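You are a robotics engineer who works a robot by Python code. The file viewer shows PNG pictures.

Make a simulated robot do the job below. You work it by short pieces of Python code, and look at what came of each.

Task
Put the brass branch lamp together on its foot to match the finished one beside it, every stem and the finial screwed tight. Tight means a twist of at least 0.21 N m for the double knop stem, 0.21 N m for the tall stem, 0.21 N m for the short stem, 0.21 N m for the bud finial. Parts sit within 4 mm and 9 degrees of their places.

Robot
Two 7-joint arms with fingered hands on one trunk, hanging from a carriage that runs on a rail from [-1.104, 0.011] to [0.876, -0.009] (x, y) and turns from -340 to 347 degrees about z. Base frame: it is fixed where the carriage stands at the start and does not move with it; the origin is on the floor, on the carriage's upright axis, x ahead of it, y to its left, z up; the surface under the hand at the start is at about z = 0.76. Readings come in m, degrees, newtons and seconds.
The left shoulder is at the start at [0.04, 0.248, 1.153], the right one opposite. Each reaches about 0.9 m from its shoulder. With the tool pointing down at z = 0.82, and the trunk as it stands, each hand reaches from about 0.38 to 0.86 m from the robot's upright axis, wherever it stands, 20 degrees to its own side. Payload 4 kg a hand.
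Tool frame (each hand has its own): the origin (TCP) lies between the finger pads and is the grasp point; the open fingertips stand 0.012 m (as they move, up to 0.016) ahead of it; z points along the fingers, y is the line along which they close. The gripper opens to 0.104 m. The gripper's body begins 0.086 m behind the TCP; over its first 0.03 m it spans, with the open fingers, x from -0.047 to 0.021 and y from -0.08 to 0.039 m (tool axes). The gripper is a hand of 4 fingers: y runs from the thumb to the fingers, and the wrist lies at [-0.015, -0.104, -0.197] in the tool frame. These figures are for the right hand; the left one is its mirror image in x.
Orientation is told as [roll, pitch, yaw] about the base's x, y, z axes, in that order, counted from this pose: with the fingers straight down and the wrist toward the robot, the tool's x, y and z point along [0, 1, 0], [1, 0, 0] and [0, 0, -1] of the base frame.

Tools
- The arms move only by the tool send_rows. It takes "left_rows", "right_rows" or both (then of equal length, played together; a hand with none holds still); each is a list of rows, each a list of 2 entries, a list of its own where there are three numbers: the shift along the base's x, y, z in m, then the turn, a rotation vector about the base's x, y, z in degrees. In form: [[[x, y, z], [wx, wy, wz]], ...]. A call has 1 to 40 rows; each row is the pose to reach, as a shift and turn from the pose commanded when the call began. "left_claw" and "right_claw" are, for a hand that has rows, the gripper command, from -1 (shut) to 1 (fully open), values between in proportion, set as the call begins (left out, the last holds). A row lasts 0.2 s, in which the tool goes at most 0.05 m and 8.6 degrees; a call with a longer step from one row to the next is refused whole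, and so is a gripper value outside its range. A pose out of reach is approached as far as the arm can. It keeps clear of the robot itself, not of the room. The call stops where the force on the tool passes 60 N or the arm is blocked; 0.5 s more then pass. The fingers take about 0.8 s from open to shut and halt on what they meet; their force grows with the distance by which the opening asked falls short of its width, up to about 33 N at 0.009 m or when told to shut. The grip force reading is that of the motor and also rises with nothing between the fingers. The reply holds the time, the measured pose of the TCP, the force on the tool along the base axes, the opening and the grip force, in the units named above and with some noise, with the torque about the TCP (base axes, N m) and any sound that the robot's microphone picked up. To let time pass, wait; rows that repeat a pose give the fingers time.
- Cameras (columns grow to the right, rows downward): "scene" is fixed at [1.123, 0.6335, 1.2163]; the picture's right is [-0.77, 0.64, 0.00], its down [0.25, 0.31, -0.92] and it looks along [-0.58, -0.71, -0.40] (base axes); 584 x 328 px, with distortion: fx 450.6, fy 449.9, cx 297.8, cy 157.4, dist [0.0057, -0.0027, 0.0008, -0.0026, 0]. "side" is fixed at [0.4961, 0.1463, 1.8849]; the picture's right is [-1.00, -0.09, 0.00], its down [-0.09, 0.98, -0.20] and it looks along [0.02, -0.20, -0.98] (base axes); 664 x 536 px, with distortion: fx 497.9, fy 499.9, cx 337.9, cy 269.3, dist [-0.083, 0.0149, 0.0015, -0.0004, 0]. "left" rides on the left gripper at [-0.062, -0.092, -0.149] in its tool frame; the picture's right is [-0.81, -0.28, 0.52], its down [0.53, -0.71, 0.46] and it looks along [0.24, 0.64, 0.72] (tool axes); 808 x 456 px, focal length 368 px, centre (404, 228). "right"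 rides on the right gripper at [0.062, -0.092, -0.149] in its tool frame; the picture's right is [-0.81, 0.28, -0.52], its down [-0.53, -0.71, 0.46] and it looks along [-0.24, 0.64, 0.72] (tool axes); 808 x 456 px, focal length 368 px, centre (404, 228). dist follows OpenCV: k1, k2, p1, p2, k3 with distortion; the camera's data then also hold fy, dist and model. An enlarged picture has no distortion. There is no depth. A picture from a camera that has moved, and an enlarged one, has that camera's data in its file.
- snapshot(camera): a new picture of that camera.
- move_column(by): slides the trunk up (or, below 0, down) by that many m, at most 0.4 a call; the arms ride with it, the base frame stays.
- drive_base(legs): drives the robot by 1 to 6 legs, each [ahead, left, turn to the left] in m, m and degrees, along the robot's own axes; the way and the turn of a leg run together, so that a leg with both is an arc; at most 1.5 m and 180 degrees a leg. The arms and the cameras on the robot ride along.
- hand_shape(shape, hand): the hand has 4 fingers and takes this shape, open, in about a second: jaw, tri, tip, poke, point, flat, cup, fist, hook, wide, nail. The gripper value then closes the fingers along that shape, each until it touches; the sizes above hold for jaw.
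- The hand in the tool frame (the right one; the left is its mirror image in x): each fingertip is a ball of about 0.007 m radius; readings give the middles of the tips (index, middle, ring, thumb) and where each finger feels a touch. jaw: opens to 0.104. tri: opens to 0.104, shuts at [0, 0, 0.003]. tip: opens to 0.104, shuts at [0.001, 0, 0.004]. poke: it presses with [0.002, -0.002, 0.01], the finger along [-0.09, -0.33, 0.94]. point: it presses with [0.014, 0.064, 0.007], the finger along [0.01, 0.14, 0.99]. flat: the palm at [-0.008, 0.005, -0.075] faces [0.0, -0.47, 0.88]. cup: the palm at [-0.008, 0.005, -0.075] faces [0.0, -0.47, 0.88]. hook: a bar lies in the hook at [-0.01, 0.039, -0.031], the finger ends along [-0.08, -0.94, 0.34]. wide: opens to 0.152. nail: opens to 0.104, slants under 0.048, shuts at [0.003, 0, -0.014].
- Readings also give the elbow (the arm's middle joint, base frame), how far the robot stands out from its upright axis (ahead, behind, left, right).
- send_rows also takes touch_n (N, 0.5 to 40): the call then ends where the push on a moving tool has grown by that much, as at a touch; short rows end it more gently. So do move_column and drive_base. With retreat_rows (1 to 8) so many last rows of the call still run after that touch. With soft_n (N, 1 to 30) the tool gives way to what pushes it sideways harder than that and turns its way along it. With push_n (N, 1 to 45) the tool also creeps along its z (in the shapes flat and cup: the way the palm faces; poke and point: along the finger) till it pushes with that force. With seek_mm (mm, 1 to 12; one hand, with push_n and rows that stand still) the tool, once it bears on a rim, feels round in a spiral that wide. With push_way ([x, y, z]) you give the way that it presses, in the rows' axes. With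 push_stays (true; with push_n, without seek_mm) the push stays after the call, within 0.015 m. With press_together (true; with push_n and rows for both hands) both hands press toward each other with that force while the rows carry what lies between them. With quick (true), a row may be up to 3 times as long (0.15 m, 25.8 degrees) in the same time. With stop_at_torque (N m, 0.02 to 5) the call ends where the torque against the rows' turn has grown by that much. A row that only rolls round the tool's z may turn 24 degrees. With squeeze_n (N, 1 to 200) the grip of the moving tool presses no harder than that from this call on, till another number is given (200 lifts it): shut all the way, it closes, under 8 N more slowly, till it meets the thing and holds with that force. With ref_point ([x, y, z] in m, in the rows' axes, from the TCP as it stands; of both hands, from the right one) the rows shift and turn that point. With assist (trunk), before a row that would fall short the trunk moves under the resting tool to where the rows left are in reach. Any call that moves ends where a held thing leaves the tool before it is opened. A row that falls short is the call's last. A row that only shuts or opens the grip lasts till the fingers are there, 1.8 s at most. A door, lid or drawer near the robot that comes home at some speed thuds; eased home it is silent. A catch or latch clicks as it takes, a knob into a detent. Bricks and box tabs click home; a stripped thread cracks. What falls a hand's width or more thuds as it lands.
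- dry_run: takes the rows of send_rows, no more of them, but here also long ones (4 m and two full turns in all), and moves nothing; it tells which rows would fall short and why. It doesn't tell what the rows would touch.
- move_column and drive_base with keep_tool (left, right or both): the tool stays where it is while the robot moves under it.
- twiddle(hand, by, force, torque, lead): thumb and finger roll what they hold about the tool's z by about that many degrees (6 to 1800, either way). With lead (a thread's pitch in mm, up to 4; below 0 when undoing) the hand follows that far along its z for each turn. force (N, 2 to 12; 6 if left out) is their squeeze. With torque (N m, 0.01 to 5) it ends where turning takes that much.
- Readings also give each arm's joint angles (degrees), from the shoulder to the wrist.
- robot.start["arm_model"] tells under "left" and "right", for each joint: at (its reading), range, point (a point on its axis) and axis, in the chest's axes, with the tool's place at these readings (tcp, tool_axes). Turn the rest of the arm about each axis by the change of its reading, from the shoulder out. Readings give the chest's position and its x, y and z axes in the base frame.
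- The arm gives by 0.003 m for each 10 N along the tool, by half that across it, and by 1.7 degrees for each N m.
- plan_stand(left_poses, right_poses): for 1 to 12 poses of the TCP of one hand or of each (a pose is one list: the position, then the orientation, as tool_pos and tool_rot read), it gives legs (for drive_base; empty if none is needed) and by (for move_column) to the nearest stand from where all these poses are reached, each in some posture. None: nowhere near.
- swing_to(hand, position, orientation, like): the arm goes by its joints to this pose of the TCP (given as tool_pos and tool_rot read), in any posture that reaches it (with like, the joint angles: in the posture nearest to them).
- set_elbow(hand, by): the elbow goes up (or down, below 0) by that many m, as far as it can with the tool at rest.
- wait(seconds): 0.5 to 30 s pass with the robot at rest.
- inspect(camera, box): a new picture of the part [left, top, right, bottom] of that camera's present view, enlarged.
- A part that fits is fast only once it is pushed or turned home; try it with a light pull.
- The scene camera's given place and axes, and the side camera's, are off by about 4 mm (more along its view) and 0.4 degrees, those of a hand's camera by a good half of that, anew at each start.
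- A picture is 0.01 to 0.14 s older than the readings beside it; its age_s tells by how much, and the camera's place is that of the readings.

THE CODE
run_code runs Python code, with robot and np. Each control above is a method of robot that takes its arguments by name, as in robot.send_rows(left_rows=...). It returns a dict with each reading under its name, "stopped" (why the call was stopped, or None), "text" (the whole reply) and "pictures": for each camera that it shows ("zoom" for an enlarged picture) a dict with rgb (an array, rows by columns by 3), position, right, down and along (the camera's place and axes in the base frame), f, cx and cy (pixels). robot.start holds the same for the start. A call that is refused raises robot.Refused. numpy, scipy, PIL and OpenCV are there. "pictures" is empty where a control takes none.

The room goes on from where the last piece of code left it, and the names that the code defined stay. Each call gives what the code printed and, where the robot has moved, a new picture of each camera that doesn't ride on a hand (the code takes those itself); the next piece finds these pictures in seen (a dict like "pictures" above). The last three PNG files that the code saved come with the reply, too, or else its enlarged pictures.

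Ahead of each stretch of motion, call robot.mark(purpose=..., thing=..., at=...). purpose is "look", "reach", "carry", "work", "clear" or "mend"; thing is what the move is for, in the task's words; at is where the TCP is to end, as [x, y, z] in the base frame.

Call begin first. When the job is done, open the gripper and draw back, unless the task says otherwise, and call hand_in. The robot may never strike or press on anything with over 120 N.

Request:
begin()

```text
The code runs in /workdir/runs/start0.
clock: 0.0
left_tool_pos: [0.5916, 0.2473, 1.0113]
left_tool_rot: [0.1, 0.0, 0.0]
left_force: [0.1, 0.4, -0.5]
left_torque: [0.0, -0.01, 0.04]
left_width: 0.1038
left_finger_force: 0.1
left_shape: jaw
left_fingertips: [[-0.0064, 0.0582, 0.0028], [0.0102, 0.0589, 0.0037], [0.0284, 0.0606, 0.0001], [-0.0006, -0.0588, 0.0012]]
left_joint angles: [41.9, 17.4, -9.9, 107.3, 19.0, -108.3, 15.0]
left_elbow: [0.2695, 0.3397, 0.9408]
right_tool_pos: [0.6158, -0.2102, 0.9953]
right_tool_rot: [0.0, 0.0, 0.0]
right_force: [0.4, -0.4, -0.4]
right_torque: [-0.01, -0.04, 0.02]
right_width: 0.1037
right_finger_force: 0.0
right_shape: jaw
right_fingertips: [[0.0066, 0.059, 0.0026], [-0.011, 0.059, 0.0046], [-0.0279, 0.0584, -0.0002], [0.0004, -0.0594, 0.0021]]
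right_joint angles: [43.0, 11.8, -12.6, 101.7, 13.3, -104.7, 15.0]
right_elbow: [0.2784, -0.3089, 0.9382]
trunk travel left (down, up): [-0.275, 0.488]
robot x, y, heading: [0.0005, -0.0008, 0.3]
stands out: [0.693, 0.094, 0.408, 0.372]
chest position: [-0.0004, 0.0005, 1.1535]
chest axes: [[1.0, 0.0, 0.0], [0.0, 1.0, 0.0], [0.0, 0.0, 1.0]]
at 0 s; pictures: scene, side
```

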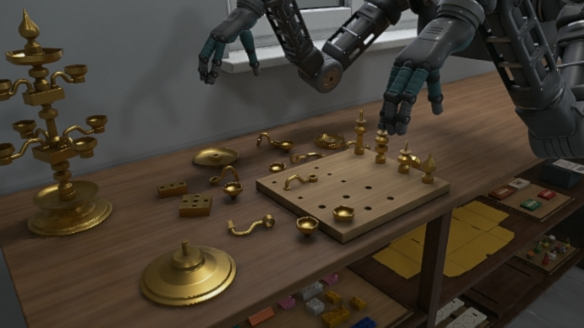

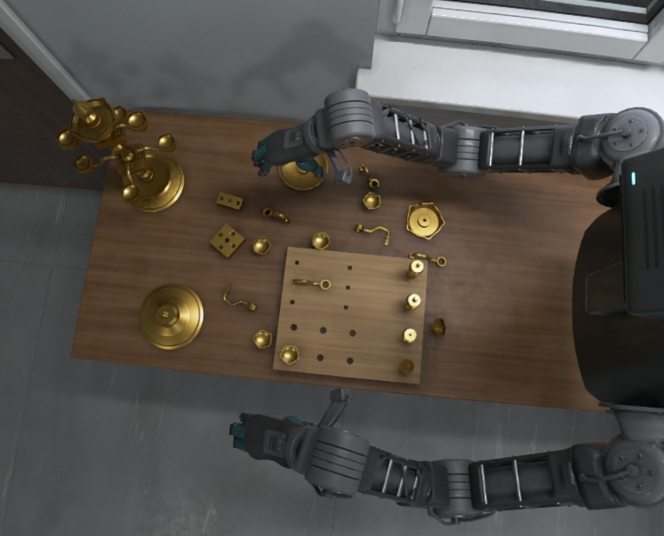

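```python
import numpy as np, cv2, os
from PIL import Image
print(robot.start.keys())
print({k:(v if k not in('pictures','text') else None) for k,v in robot.start.items()})
def save(p,name):
    Image.fromarray(p['rgb']).save(name)
r=robot.inspect(camera='scene',box=[0,0,150,250])
p=r['pictures']['zoom']; print({k:v for k,v in p.items() if k!='rgb'},p['rgb'].shape)
save(p,'z1.png')
r=robot.inspect(camera='scene',box=[130,100,330,270]); save(r['pictures']['zoom'],'z2.png')
r=robot.inspect(camera='scene',box=[280,90,460,250]); save(r['pictures']['zoom'],'z3.png')
```

```text
dict_keys(['stopped', 'text', 'clock', 'left_tool_pos', 'left_tool_rot', 'left_force', 'left_torque', 'left_width', 'left_finger_force', 'left_shape', 'left_fingertips', 'left_joint angles', 'left_elbow', 'right_tool_pos', 'right_tool_rot', 'right_force', 'right_torque', 'right_width', 'right_finger_force', 'right_shape', 'right_fingertips', 'right_joint angles', 'right_elbow', 'trunk travel left (down, up)', 'robot x, y, heading', 'stands out', 'chest position', 'chest axes', 'pictures', 'arm_model'])
{'stopped': None, 'text': None, 'clock': 0.0, 'left_tool_pos': [0.5916, 0.2473, 1.0113], 'left_tool_rot': [0.1, 0.0, 0.0], 'left_force': [0.1, 0.4, -0.5], 'left_torque': [0.0, -0.01, 0.04], 'left_width': 0.1038, 'left_finger_force': 0.1, 'left_shape': 'jaw', 'left_fingertips': [[-0.0064, 0.0582, 0.0028], [0.0102, 0.0589, 0.0037], [0.0284, 0.0606, 0.0001], [-0.0006, -0.0588, 0.0012]], 'left_joint angles': [41.9, 17.4, -9.9, 107.3, 19.0, -108.3, 15.0], 'left_elbow': [0.2695, 0.3397, 0.9408], 'right_tool_pos': [0.6158, -0.2102, 0.9953], 'right_tool_rot': [0.0, 0.0, 0.0], 'right_force': [0.4, -0.4, -0.4], 'right_torque': [-0.01, -0.04, 0.02], 'right_width': 0.1037, 'right_finger_force': 0.0, 'right_shape':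 'jaw', 'right_fingertips': [[0.0066, 0.059, 0.0026], [-0.011, 0.059, 0.0046], [-0.0279, 0.0584, -0.0002], [0.0004, -0.0594, 0.0021]], 'right_joint angles': [43.0, 11.8, -12.6, 101.7, 13.3, -104.7, 15.0], 'right_elbow': [0.2784, -0.3089, 0.9382], 'trunk travel left (down, up)': [-0.275, 0.488], 'robot x, y, heading': [0.0005, -0.0008, 0.3], 'stands out': [0.693, 0.094, 0.408, 0.372], 'chest position': [-0.0004, 0.0005, 1.1535], 'chest axes': [[1.0, 0.0, 0.0], [0.0, 1.0, 0.0], [0.0, 0.0, 1.0]], 'pictures': None, 'arm_model': {'left': {'at': [41.88, 17.44, -9.92, 107.31, 18.98, -108.29, 15.02], 'range': [[-66.0, 170.0], [-23.0, 147.0], [-147.0, 147.0], [2.0, 144.0], [-164.0, 164.0], [-115.0, 115.0], [-172.0, 172.0]], 'point': [[0.04, 0.1765, 0.0], [0.04, 0.2483, 0.0], [0.102, 0.2774, -0.0691], [0.2703, 0.3404, -0.2114], [0.3571, 0.3201, -0.1363], [0.4871, 0.2612, 0.0555], [0.5202, 0.2612, 0.0115]], 'axis': [[0.0, -1.0, 0.0], [0.7445, 0.0, 0.6676], [-0.6369, -0.2996, 0.7103], [0.0688, -0.9398, -0.3348], [-0.5436, 0.2461, -0.8025], [-0.2071, -0.9658, -0.1559], [-0.6018, 0.0001, 0.7987]], 'slides': [False, False, False, False, False, False, False], 'tcp': [0.5915, 0.2462, -0.1418], 'tool_axes': [[0.0001, 1.0, -0.0001], [1.0, -0.0001, 0.0], [0.0, -0.0001, -1.0]]}, 'right': {'at': [43.05, 11.84, -12.58, 101.66, 13.29, -104.7, 14.99], 'range': [[-66.0, 170.0], [-23.0, 147.0], [-147.0, 147.0], [2.0, 144.0], [-164.0, 164.0], [-115.0, 115.0], [-172.0, 172.0]], 'point': [[0.04, -0.1765, 0.0], [0.04, -0.2483, 0.0], [0.105, -0.2683, -0.0696], [0.2796, -0.3083, -0.2126], [0.3711, -0.285, -0.1441], [0.513, -0.2252, 0.0387], [0.5461, -0.2252, -0.0052]], 'axis': [[0.0, -1.0, 0.0], [-0.7308, 0.0, -0.6826], [0.668, -0.2053, -0.7153], [0.0225, -0.9552, 0.2951], [0.5934, 0.2503, 0.765], [0.2068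, -0.9659, 0.1556], [0.6018, 0.0001, -0.7987]], 'slides': [False, False, False, False, False, False, False], 'tcp': [0.6174, -0.2102, -0.1585], 'tool_axes': [[-0.0003, 1.0, 0.0], [1.0, 0.0003, -0.0001], [-0.0001, 0.0, -1.0]]}}}
{'position': array([1.123 , 0.6335, 1.2163]), 'right': array([-0.7722,  0.6354,  0.    ]), 'down': array([ 0.2535,  0.308 , -0.917 ]), 'along': array([-0.5827, -0.7081, -0.3989]), 'f': 590.3, 'cx': 402.5, 'cy': 206.1, 'age_s': 0.103} (327, 584, 3)
at 0 s; pictures: z1.png, z2.png, z3.png
```

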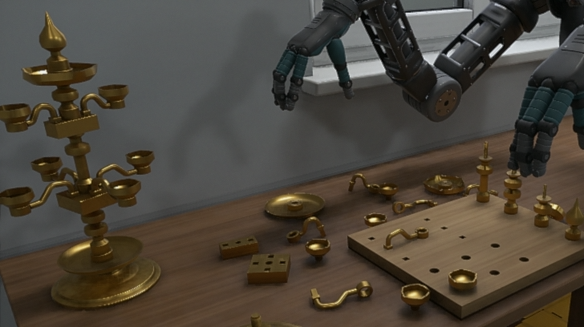

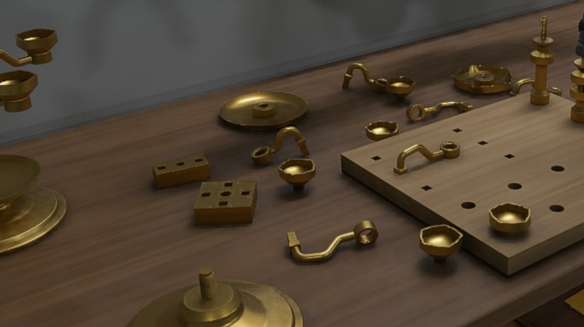

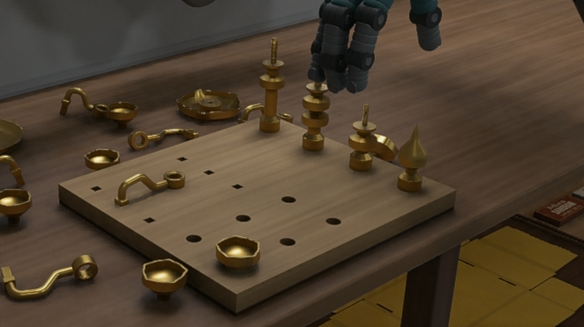

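```python
def camK(p):
    return dict(pos=np.array(p['position'],float),R=np.array([p['right'],p['down'],p['along']],float),f=float(p['f']),cx=float(p['cx']),cy=float(p['cy']))
def zoom(cam,box):
    return robot.inspect(camera=cam,box=[int(b) for b in box])['pictures']['zoom']
for c in ('scene','side'):
    print({k:v for k,v in robot.start['pictures'][c].items() if k!='rgb'})
for box in ([0,0,97,55],[200,100,297,155],[400,200,497,255]):
    p=zoom('scene',box); print({k:v for k,v in p.items() if k!='rgb'},p['rgb'].shape)
for box in ([50,90,160,179],[200,200,310,289]):
    p=zoom('side',box); print({k:v for k,v in p.items() if k!='rgb'},p['rgb'].shape)
```

```text
{'position': array([1.123 , 0.6335, 1.2163]), 'right': array([-0.7722,  0.6354,  0.    ]), 'down': array([ 0.2535,  0.308 , -0.917 ]), 'along': array([-0.5827, -0.7081, -0.3989]), 'f': 450.6, 'cx': 297.8, 'cy': 157.4, 'fy': 449.9, 'dist': array([ 0.0057, -0.0027,  0.0008, -0.0026,  0.    ]), 'model': 'radial', 'age_s': 0.103}
{'position': array([0.4961, 0.1463, 1.8849]), 'right': array([-0.996 , -0.0897,  0.    ]), 'down': array([-0.0879,  0.9763, -0.1976]), 'along': array([ 0.0177, -0.1968, -0.9803]), 'f': 497.9, 'cx': 337.9, 'cy': 269.3, 'fy': 499.9, 'dist': array([-0.083 ,  0.0149,  0.0015, -0.0004,  0.    ]), 'model': 'radial', 'age_s': 0.123}
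{'position': array([1.123 , 0.6335, 1.2163]), 'right': array([-0.7722,  0.6354,  0.    ]), 'down': array([ 0.2535,  0.308 , -0.917 ]), 'along': array([-0.5827, -0.7081, -0.3989]), 'f': 2678.8, 'cx': 1764.7, 'cy': 934.6, 'age_s': 0.103} (327, 584, 3)
{'position': array([1.123 , 0.6335, 1.2163]), 'right': array([-0.7722,  0.6354,  0.    ]), 'down': array([ 0.2535,  0.308 , -0.917 ]), 'along': array([-0.5827, -0.7081, -0.3989]), 'f': 2674.7, 'cx': 583.9, 'cy': 341.2, 'age_s': 0.103} (327, 584, 3)
{'position': array([1.123 , 0.6335, 1.2163]), 'right': array([-0.7722,  0.6354,  0.    ]), 'down': array([ 0.2535,  0.308 , -0.917 ]), 'along': array([-0.5827, -0.7081, -0.3989]), 'f': 2674.7, 'cx': -604.3, 'cy': -253.2, 'age_s': 0.103} (327, 584, 3)
{'position': array([0.4961, 0.1463, 1.8849]), 'right': array([-0.996 , -0.0897,  0.    ]), 'down': array([-0.0879,  0.9763, -0.1976]), 'along': array([ 0.0177, -0.1968, -0.9803]), 'f': 2776.4, 'cx': 1669.1, 'cy': 1041.6, 'age_s': 0.123} (536, 664, 3)
{'position': array([0.4961, 0.1463, 1.8849]), 'right': array([-0.996 , -0.0897,  0.    ]), 'down': array([-0.0879,  0.9763, -0.1976]), 'along': array([ 0.0177, -0.1968, -0.9803]), 'f': 2975.3, 'cx': 830.4, 'cy': 417.5, 'age_s': 0.123} (536, 664, 3)
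at 0 s; pictures: 007_zoom.png, 008_zoom.png, 009_zoom.png
```

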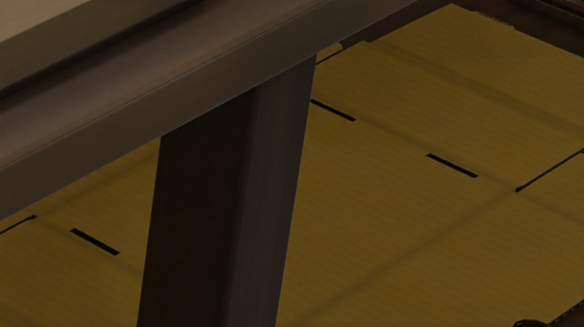

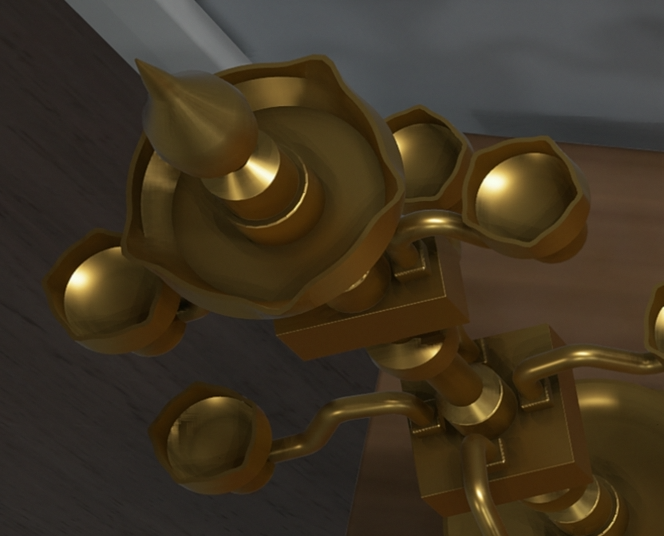

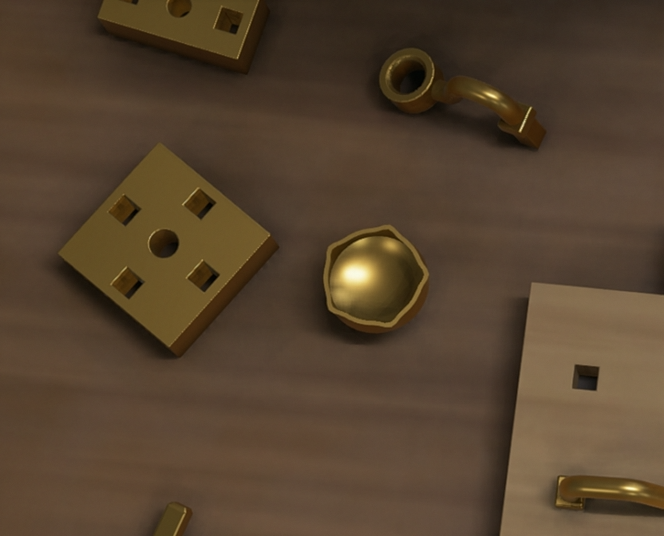

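```python
SZ={'scene':(584,328),'side':(664,536),'left':(808,456),'right':(808,456)}
BASEK={'scene':(450.6,297.8,157.4),'side':(497.9,337.9,269.3),'left':(368,404,228),'right':(368,404,228)}
def mosaic(cam,box,s=6):
    """virtual pinhole picture: pixel (U,V) = s*(u-box0) of an ideal pinhole of the camera"""
    W,H=SZ[cam]; f,cx,cy=BASEK[cam]
    tw,th=W/s,H/s
    l,t,r_,b=box
    OW,OH=int((r_-l)*s),int((b-t)*s)
    F=f*s; CX=(cx-l)*s; CY=(cy-t)*s
    acc=np.zeros((OH,OW,3),np.float32); wt=np.zeros((OH,OW),np.float32)
    nx=max(1,int(np.ceil((r_-l+6-tw)/(tw*0.85)))+1); ny=max(1,int(np.ceil((b-t+6-th)/(th*0.85)))+1)
    xs=np.linspace(l-3,r_+3-tw,nx) if nx>1 else [(l+r_-tw)/2]
    ys=np.linspace(t-3,b+3-th,ny) if ny>1 else [(t+b-th)/2]
    for x in xs:
        for y in ys:
            x0=int(round(min(max(x,0),W-tw))); y0=int(round(min(max(y,0),H-th)))
            p=zoom(cam,[x0,y0,min(W,x0+round(tw)),min(H,y0+round(th))])
            k=F/p['f']
            M=np.array([[k,0,CX-k*p['cx']],[0,k,CY-k*p['cy']]])
            im=p['rgb'].astype(np.float32); h,w=im.shape[:2]
            wx=np.minimum(np.arange(w)-1,w-2-np.arange(w)).clip(0,20); wy=np.minimum(np.arange(h)-1,h-2-np.arange(h)).clip(0,20)
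            ww=np.outer(wy,wx).astype(np.float32)
            wi=cv2.warpAffine(im,M,(OW,OH),flags=cv2.INTER_CUBIC); w2=cv2.warpAffine(ww,M,(OW,OH))
            acc+=wi*w2[...,None]; wt+=w2
    rgb=(acc/np.maximum(wt,1e-6)[...,None]).clip(0,255).astype(np.uint8)
    return dict(rgb=rgb,position=np.array(p['position']),right=np.array(p['right']),down=np.array(p['down']),along=np.array(p['along']),f=F,cx=CX,cy=CY)
def crop(p,box,k=1):
    l,t,r_,b=[int(v) for v in box]
    l=max(l,0);t=max(t,0)
    q=dict(p); im=p['rgb'][t:b,l:r_]
    if k!=1: im=cv2.resize(im,None,fx=k,fy=k,interpolation=cv2.INTER_CUBIC)
    q['rgb']=im; q['f']=p['f']*k; q['cx']=(p['cx']-l+0.5)*k-0.5; q['cy']=(p['cy']-t+0.5)*k-0.5
    return q
def bright(im,g=0.7):
    return (255*(im/255.)**g).astype(np.uint8)
def show(p,name,g=0.7,grid=0):
    im=bright(p['rgb'],g).copy()
    if grid:
        for x in range(0,im.shape[1],grid):
            cv2.line(im,(x,0),(x,8),(255,255,0),1); cv2.putText(im,str(x),(x+2,20),0,0.4,(255,255,0),1)
        for y in range(0,im.shape[0],grid):
            cv2.line(im,(0,y),(8,y),(255,255,0),1); cv2.putText(im,str(y),(10,y+4),0,0.4,(255,255,0),1)
    Image.fromarray(im).save(name)
import time
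t0=time.time()
MS=mosaic('scene',[0,0,470,320])
MT=mosaic('side',[30,80,470,400])
print(time.time()-t0,MS['rgb'].shape,MT['rgb'].shape)
ref=crop(MS,[0,0,760,1460]); show(ref,'a.png',grid=100)
show(crop(MT,[900,400,2600,1900]),'b.png',grid=100)
```

```text
84.72388863563538 (1920, 2820, 3) (1920, 2640, 3)
at 0 s; pictures: a.png, b.png
```

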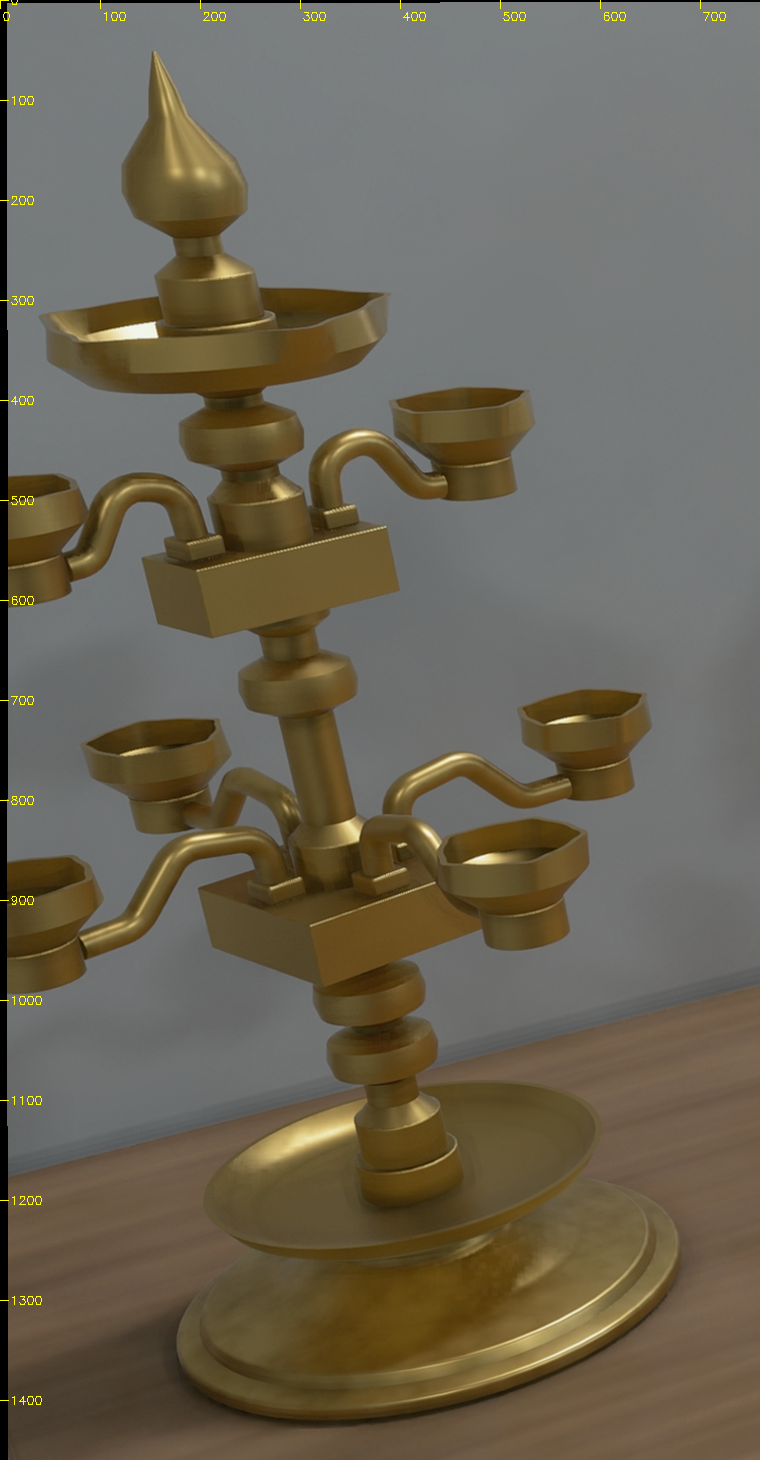

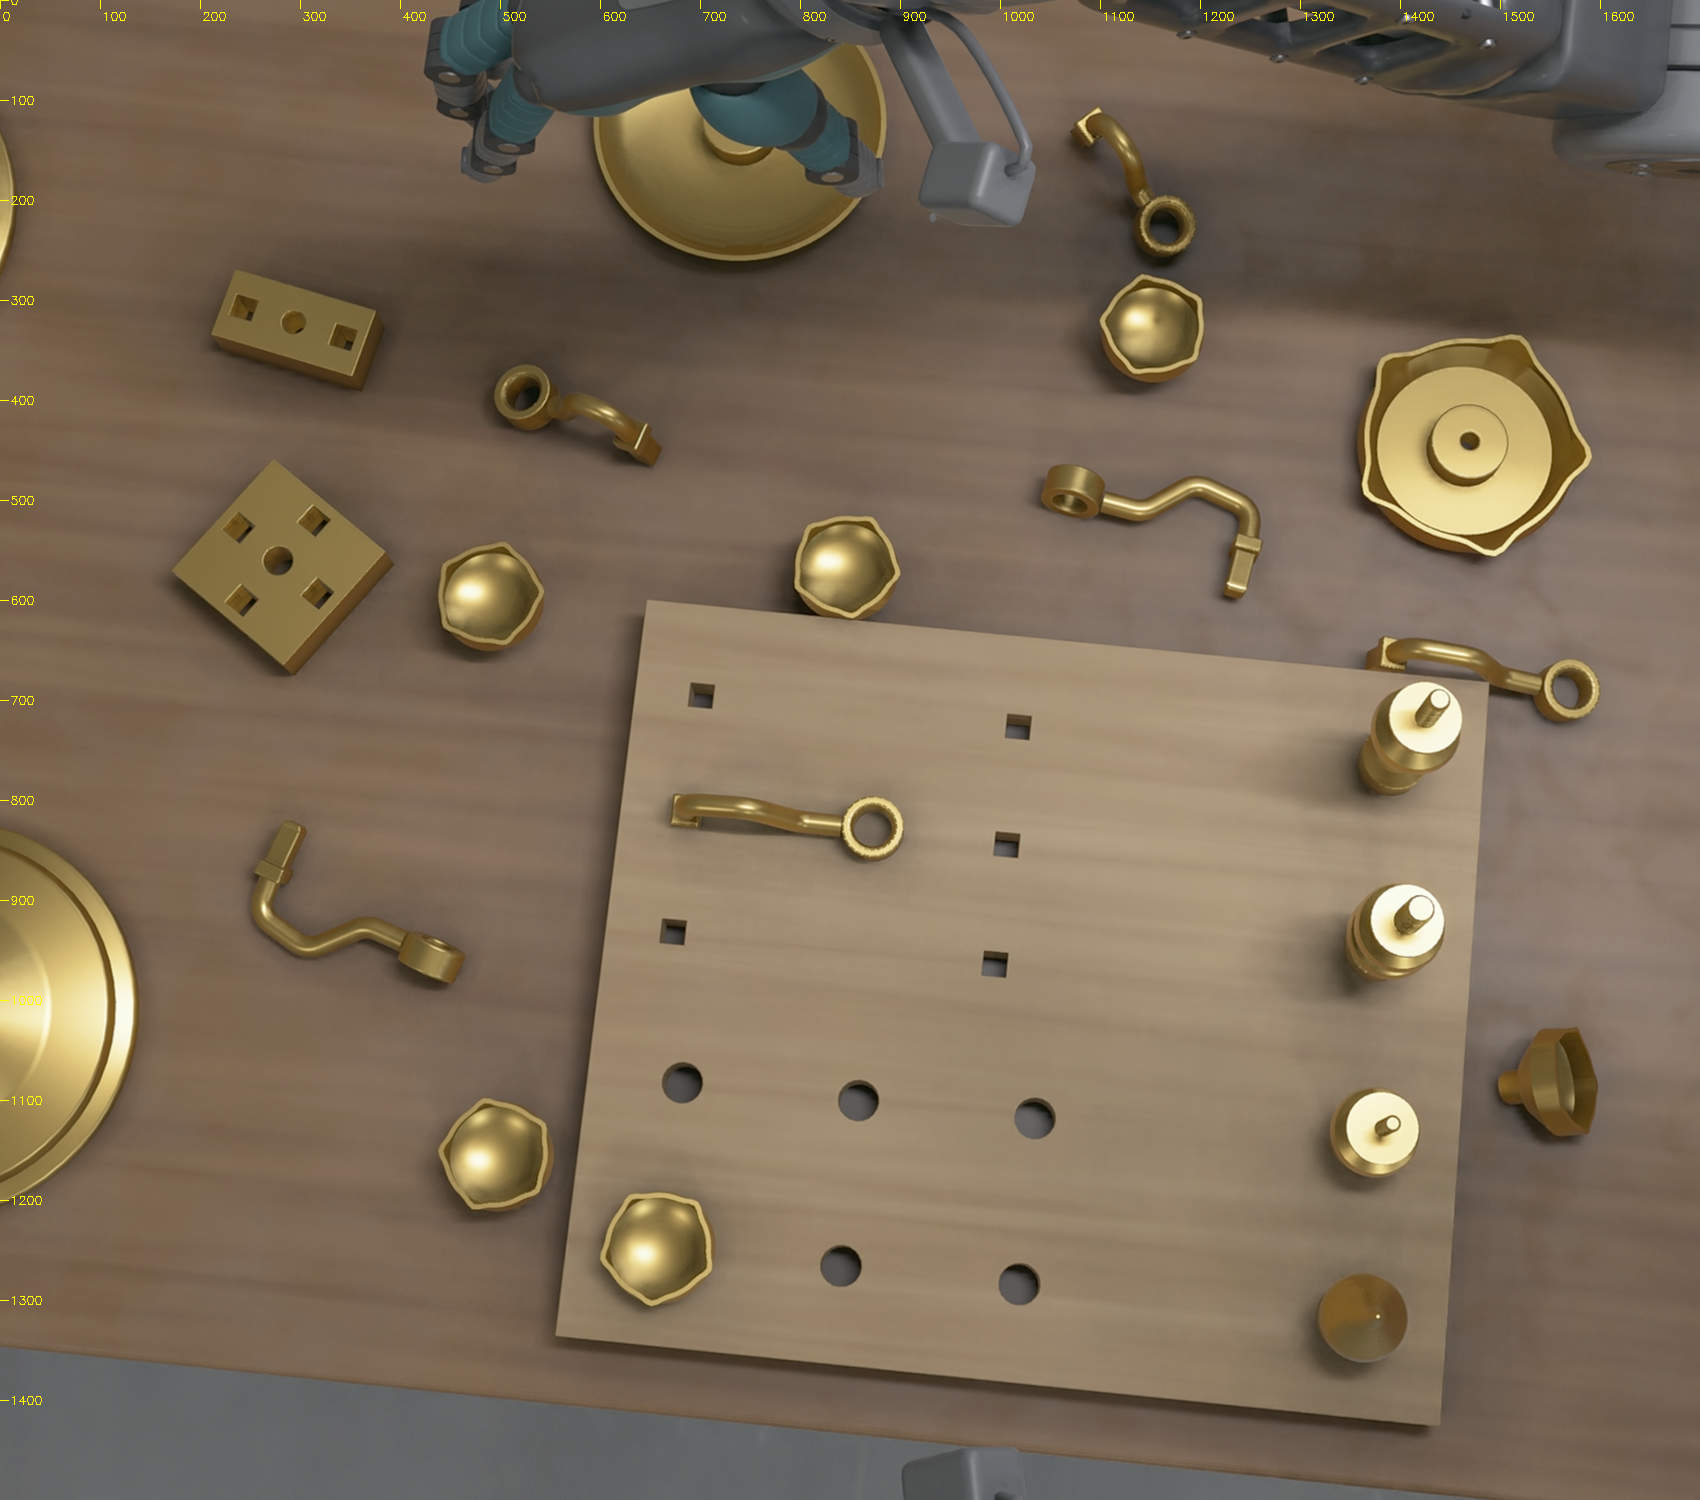

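```python
import pickle
pickle.dump((MS,MT),open('m0.pkl','wb'))
show(crop(MS,[800,700,1900,1900]),'a.png',grid=100)
show(crop(MS,[1700,600,2800,1550]),'b.png',grid=100)
show(crop(MT,[0,0,1200,1750]),'c.png',grid=100)
```

```text
at 0 s; pictures: a.png, b.png, c.png
```

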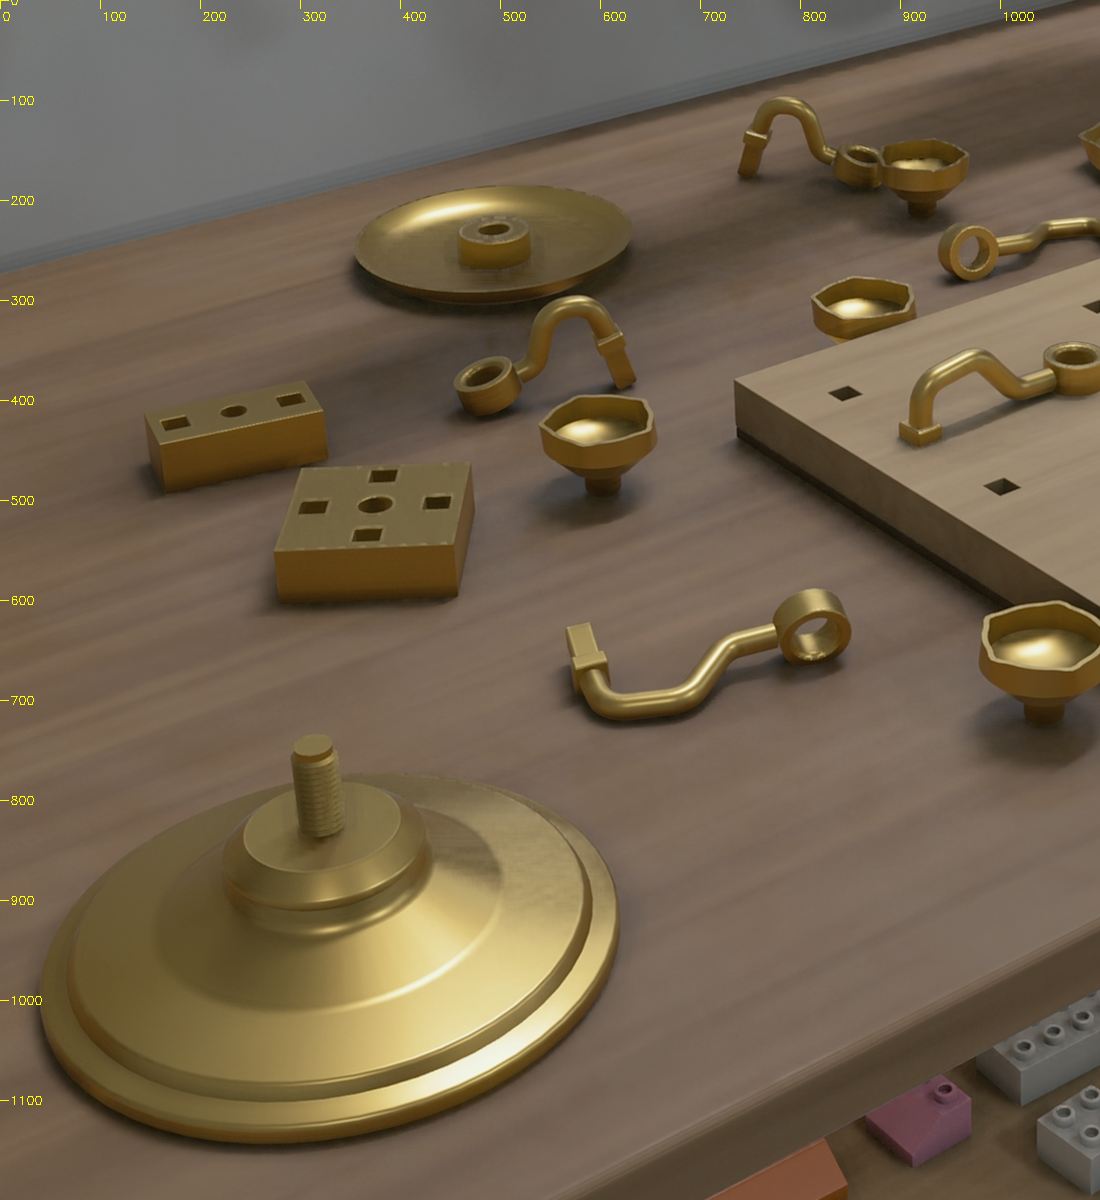

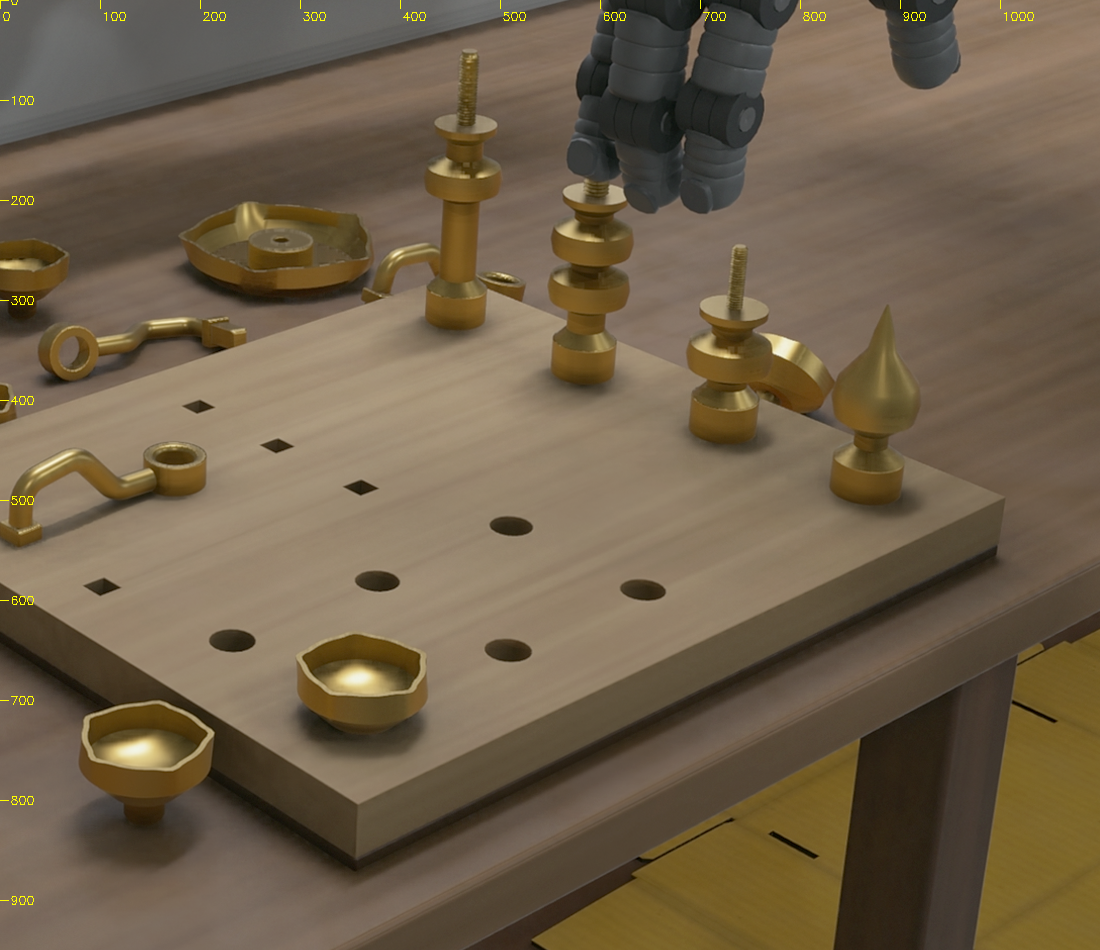

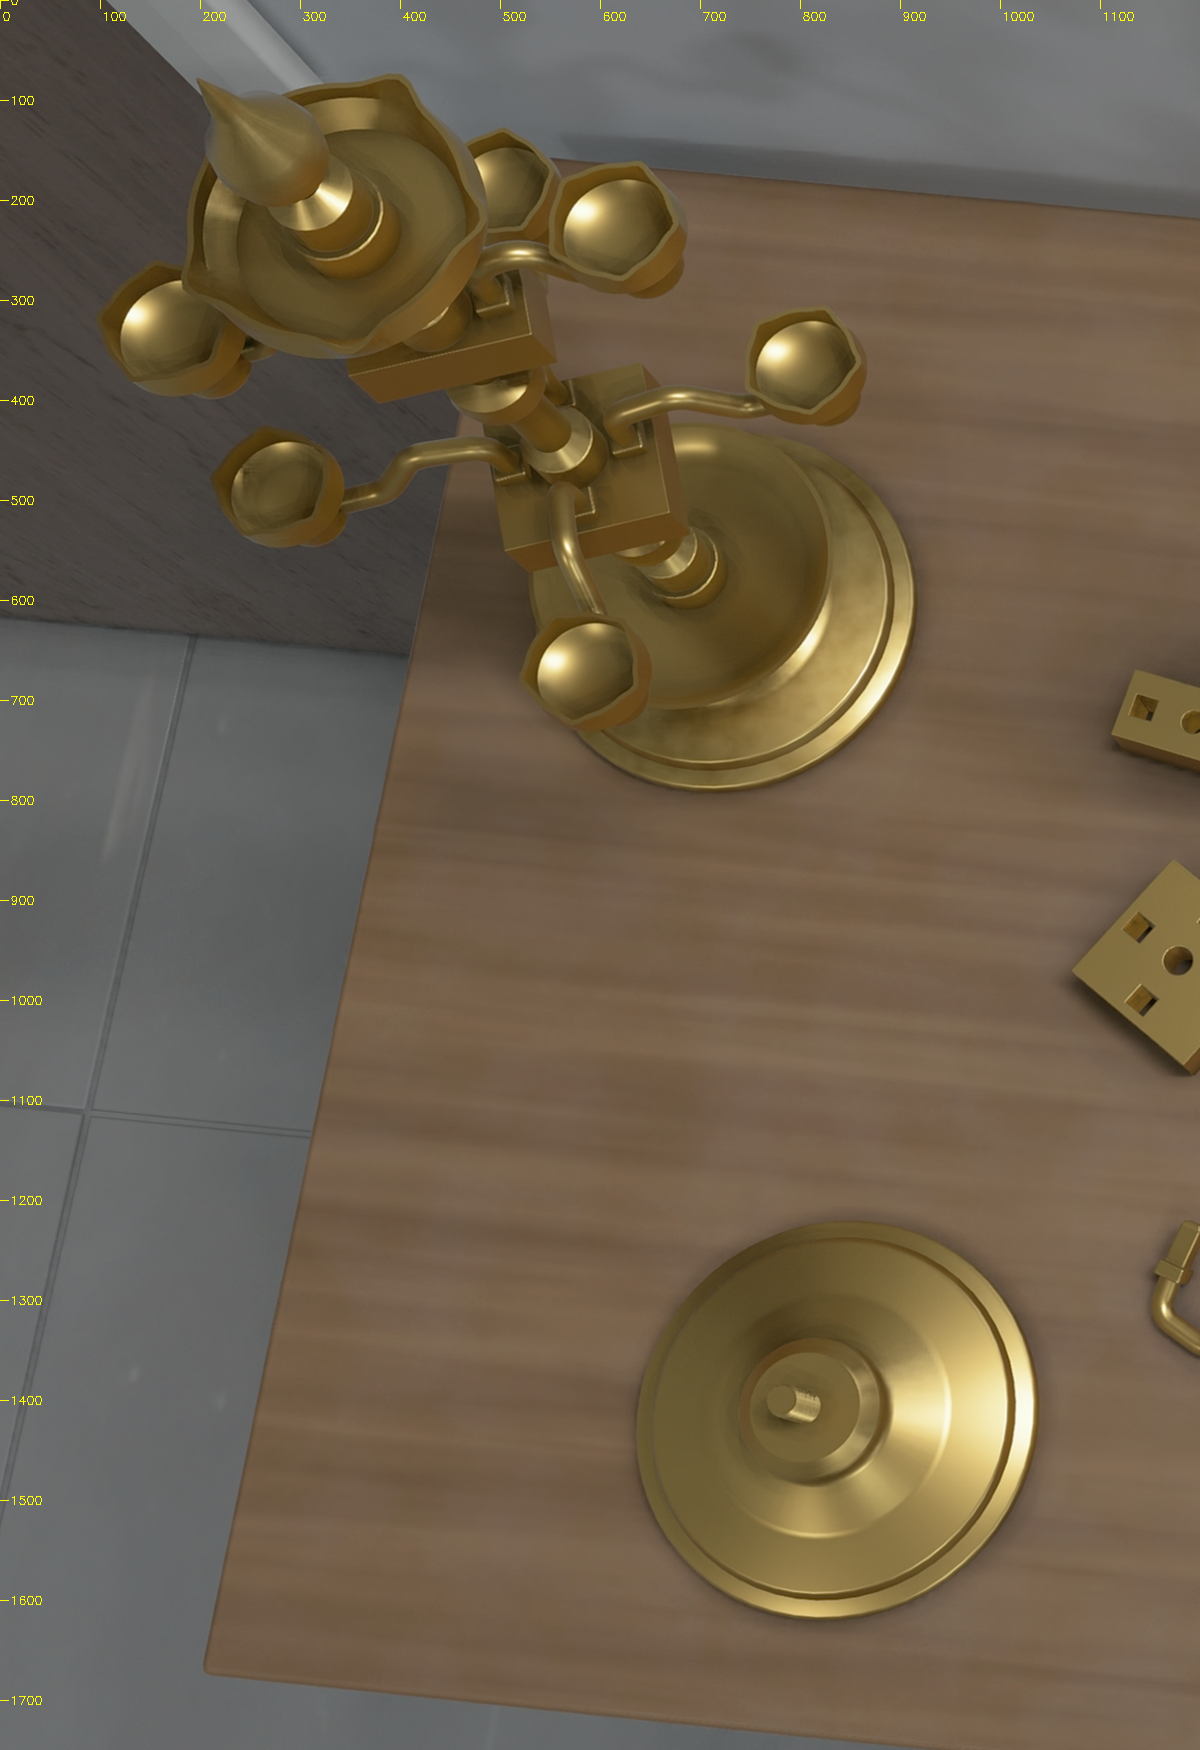

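```python
L0=robot.snapshot(camera='left'); R0=robot.snapshot(camera='right')
print(L0['text'])
pl=L0['pictures']['left']; pr=R0['pictures']['right']
print({k:v for k,v in pl.items() if k!='rgb'}); print({k:v for k,v in pr.items() if k!='rgb'})
show(pl,'a.png',grid=100); show(pr,'b.png',grid=100)
```

```text
taken
{'position': array([0.4993, 0.1844, 1.1599]), 'right': array([-0.275 , -0.8103, -0.5174]), 'down': array([-0.714 ,  0.5326, -0.4544]), 'along': array([ 0.6438,  0.2445, -0.7251]), 'f': 368.3, 'cx': 404.0, 'cy': 228.0, 'age_s': 0.114}
{'position': array([ 0.5257, -0.1489,  1.1428]), 'right': array([ 0.2763, -0.8091,  0.5187]), 'down': array([-0.7127, -0.5346, -0.4542]), 'along': array([ 0.6448, -0.2442, -0.7243]), 'f': 368.3, 'cx': 404.0, 'cy': 228.0, 'age_s': 0.096}
at 0 s; pictures: a.png, b.png
```

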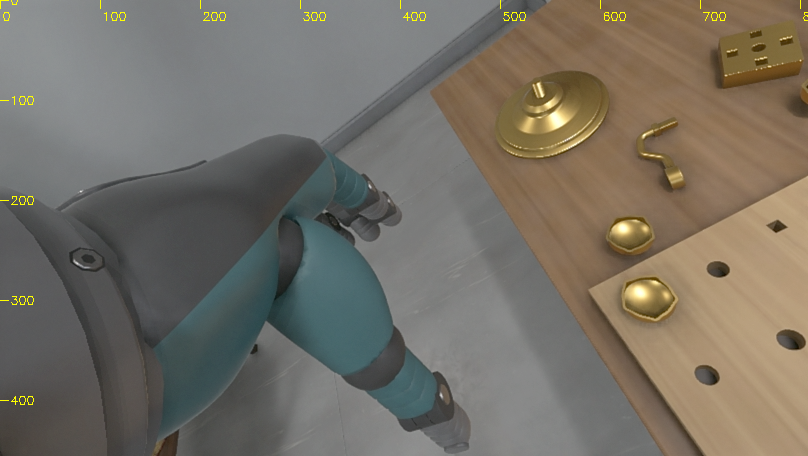

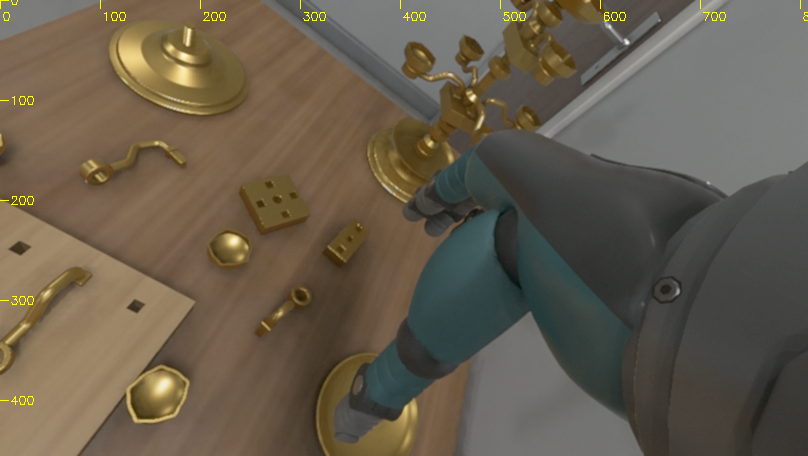

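```python
for i in range(3):
    r=robot.snapshot(camera='right'); p=r['pictures']['right']; print(p['position'],p['along'],[k for k in r.keys()])
ML=mosaic('left',[400,0,808,456],s=4)
MR=mosaic('right',[0,0,600,456],s=4)
show(ML,'a.png',grid=100); show(crop(MR,[0,0,1800,1824]),'b.png',grid=100)
```

```text
[ 0.5257 -0.1489  1.1428] [ 0.6448 -0.2442 -0.7243] ['stopped', 'text', 'taken', 'pictures']
[ 0.5257 -0.1489  1.1428] [ 0.6448 -0.2442 -0.7243] ['stopped', 'text', 'taken', 'pictures']
[ 0.5257 -0.1489  1.1428] [ 0.6448 -0.2442 -0.7243] ['stopped', 'text', 'taken', 'pictures']
at 0 s; pictures: a.png, b.png
```

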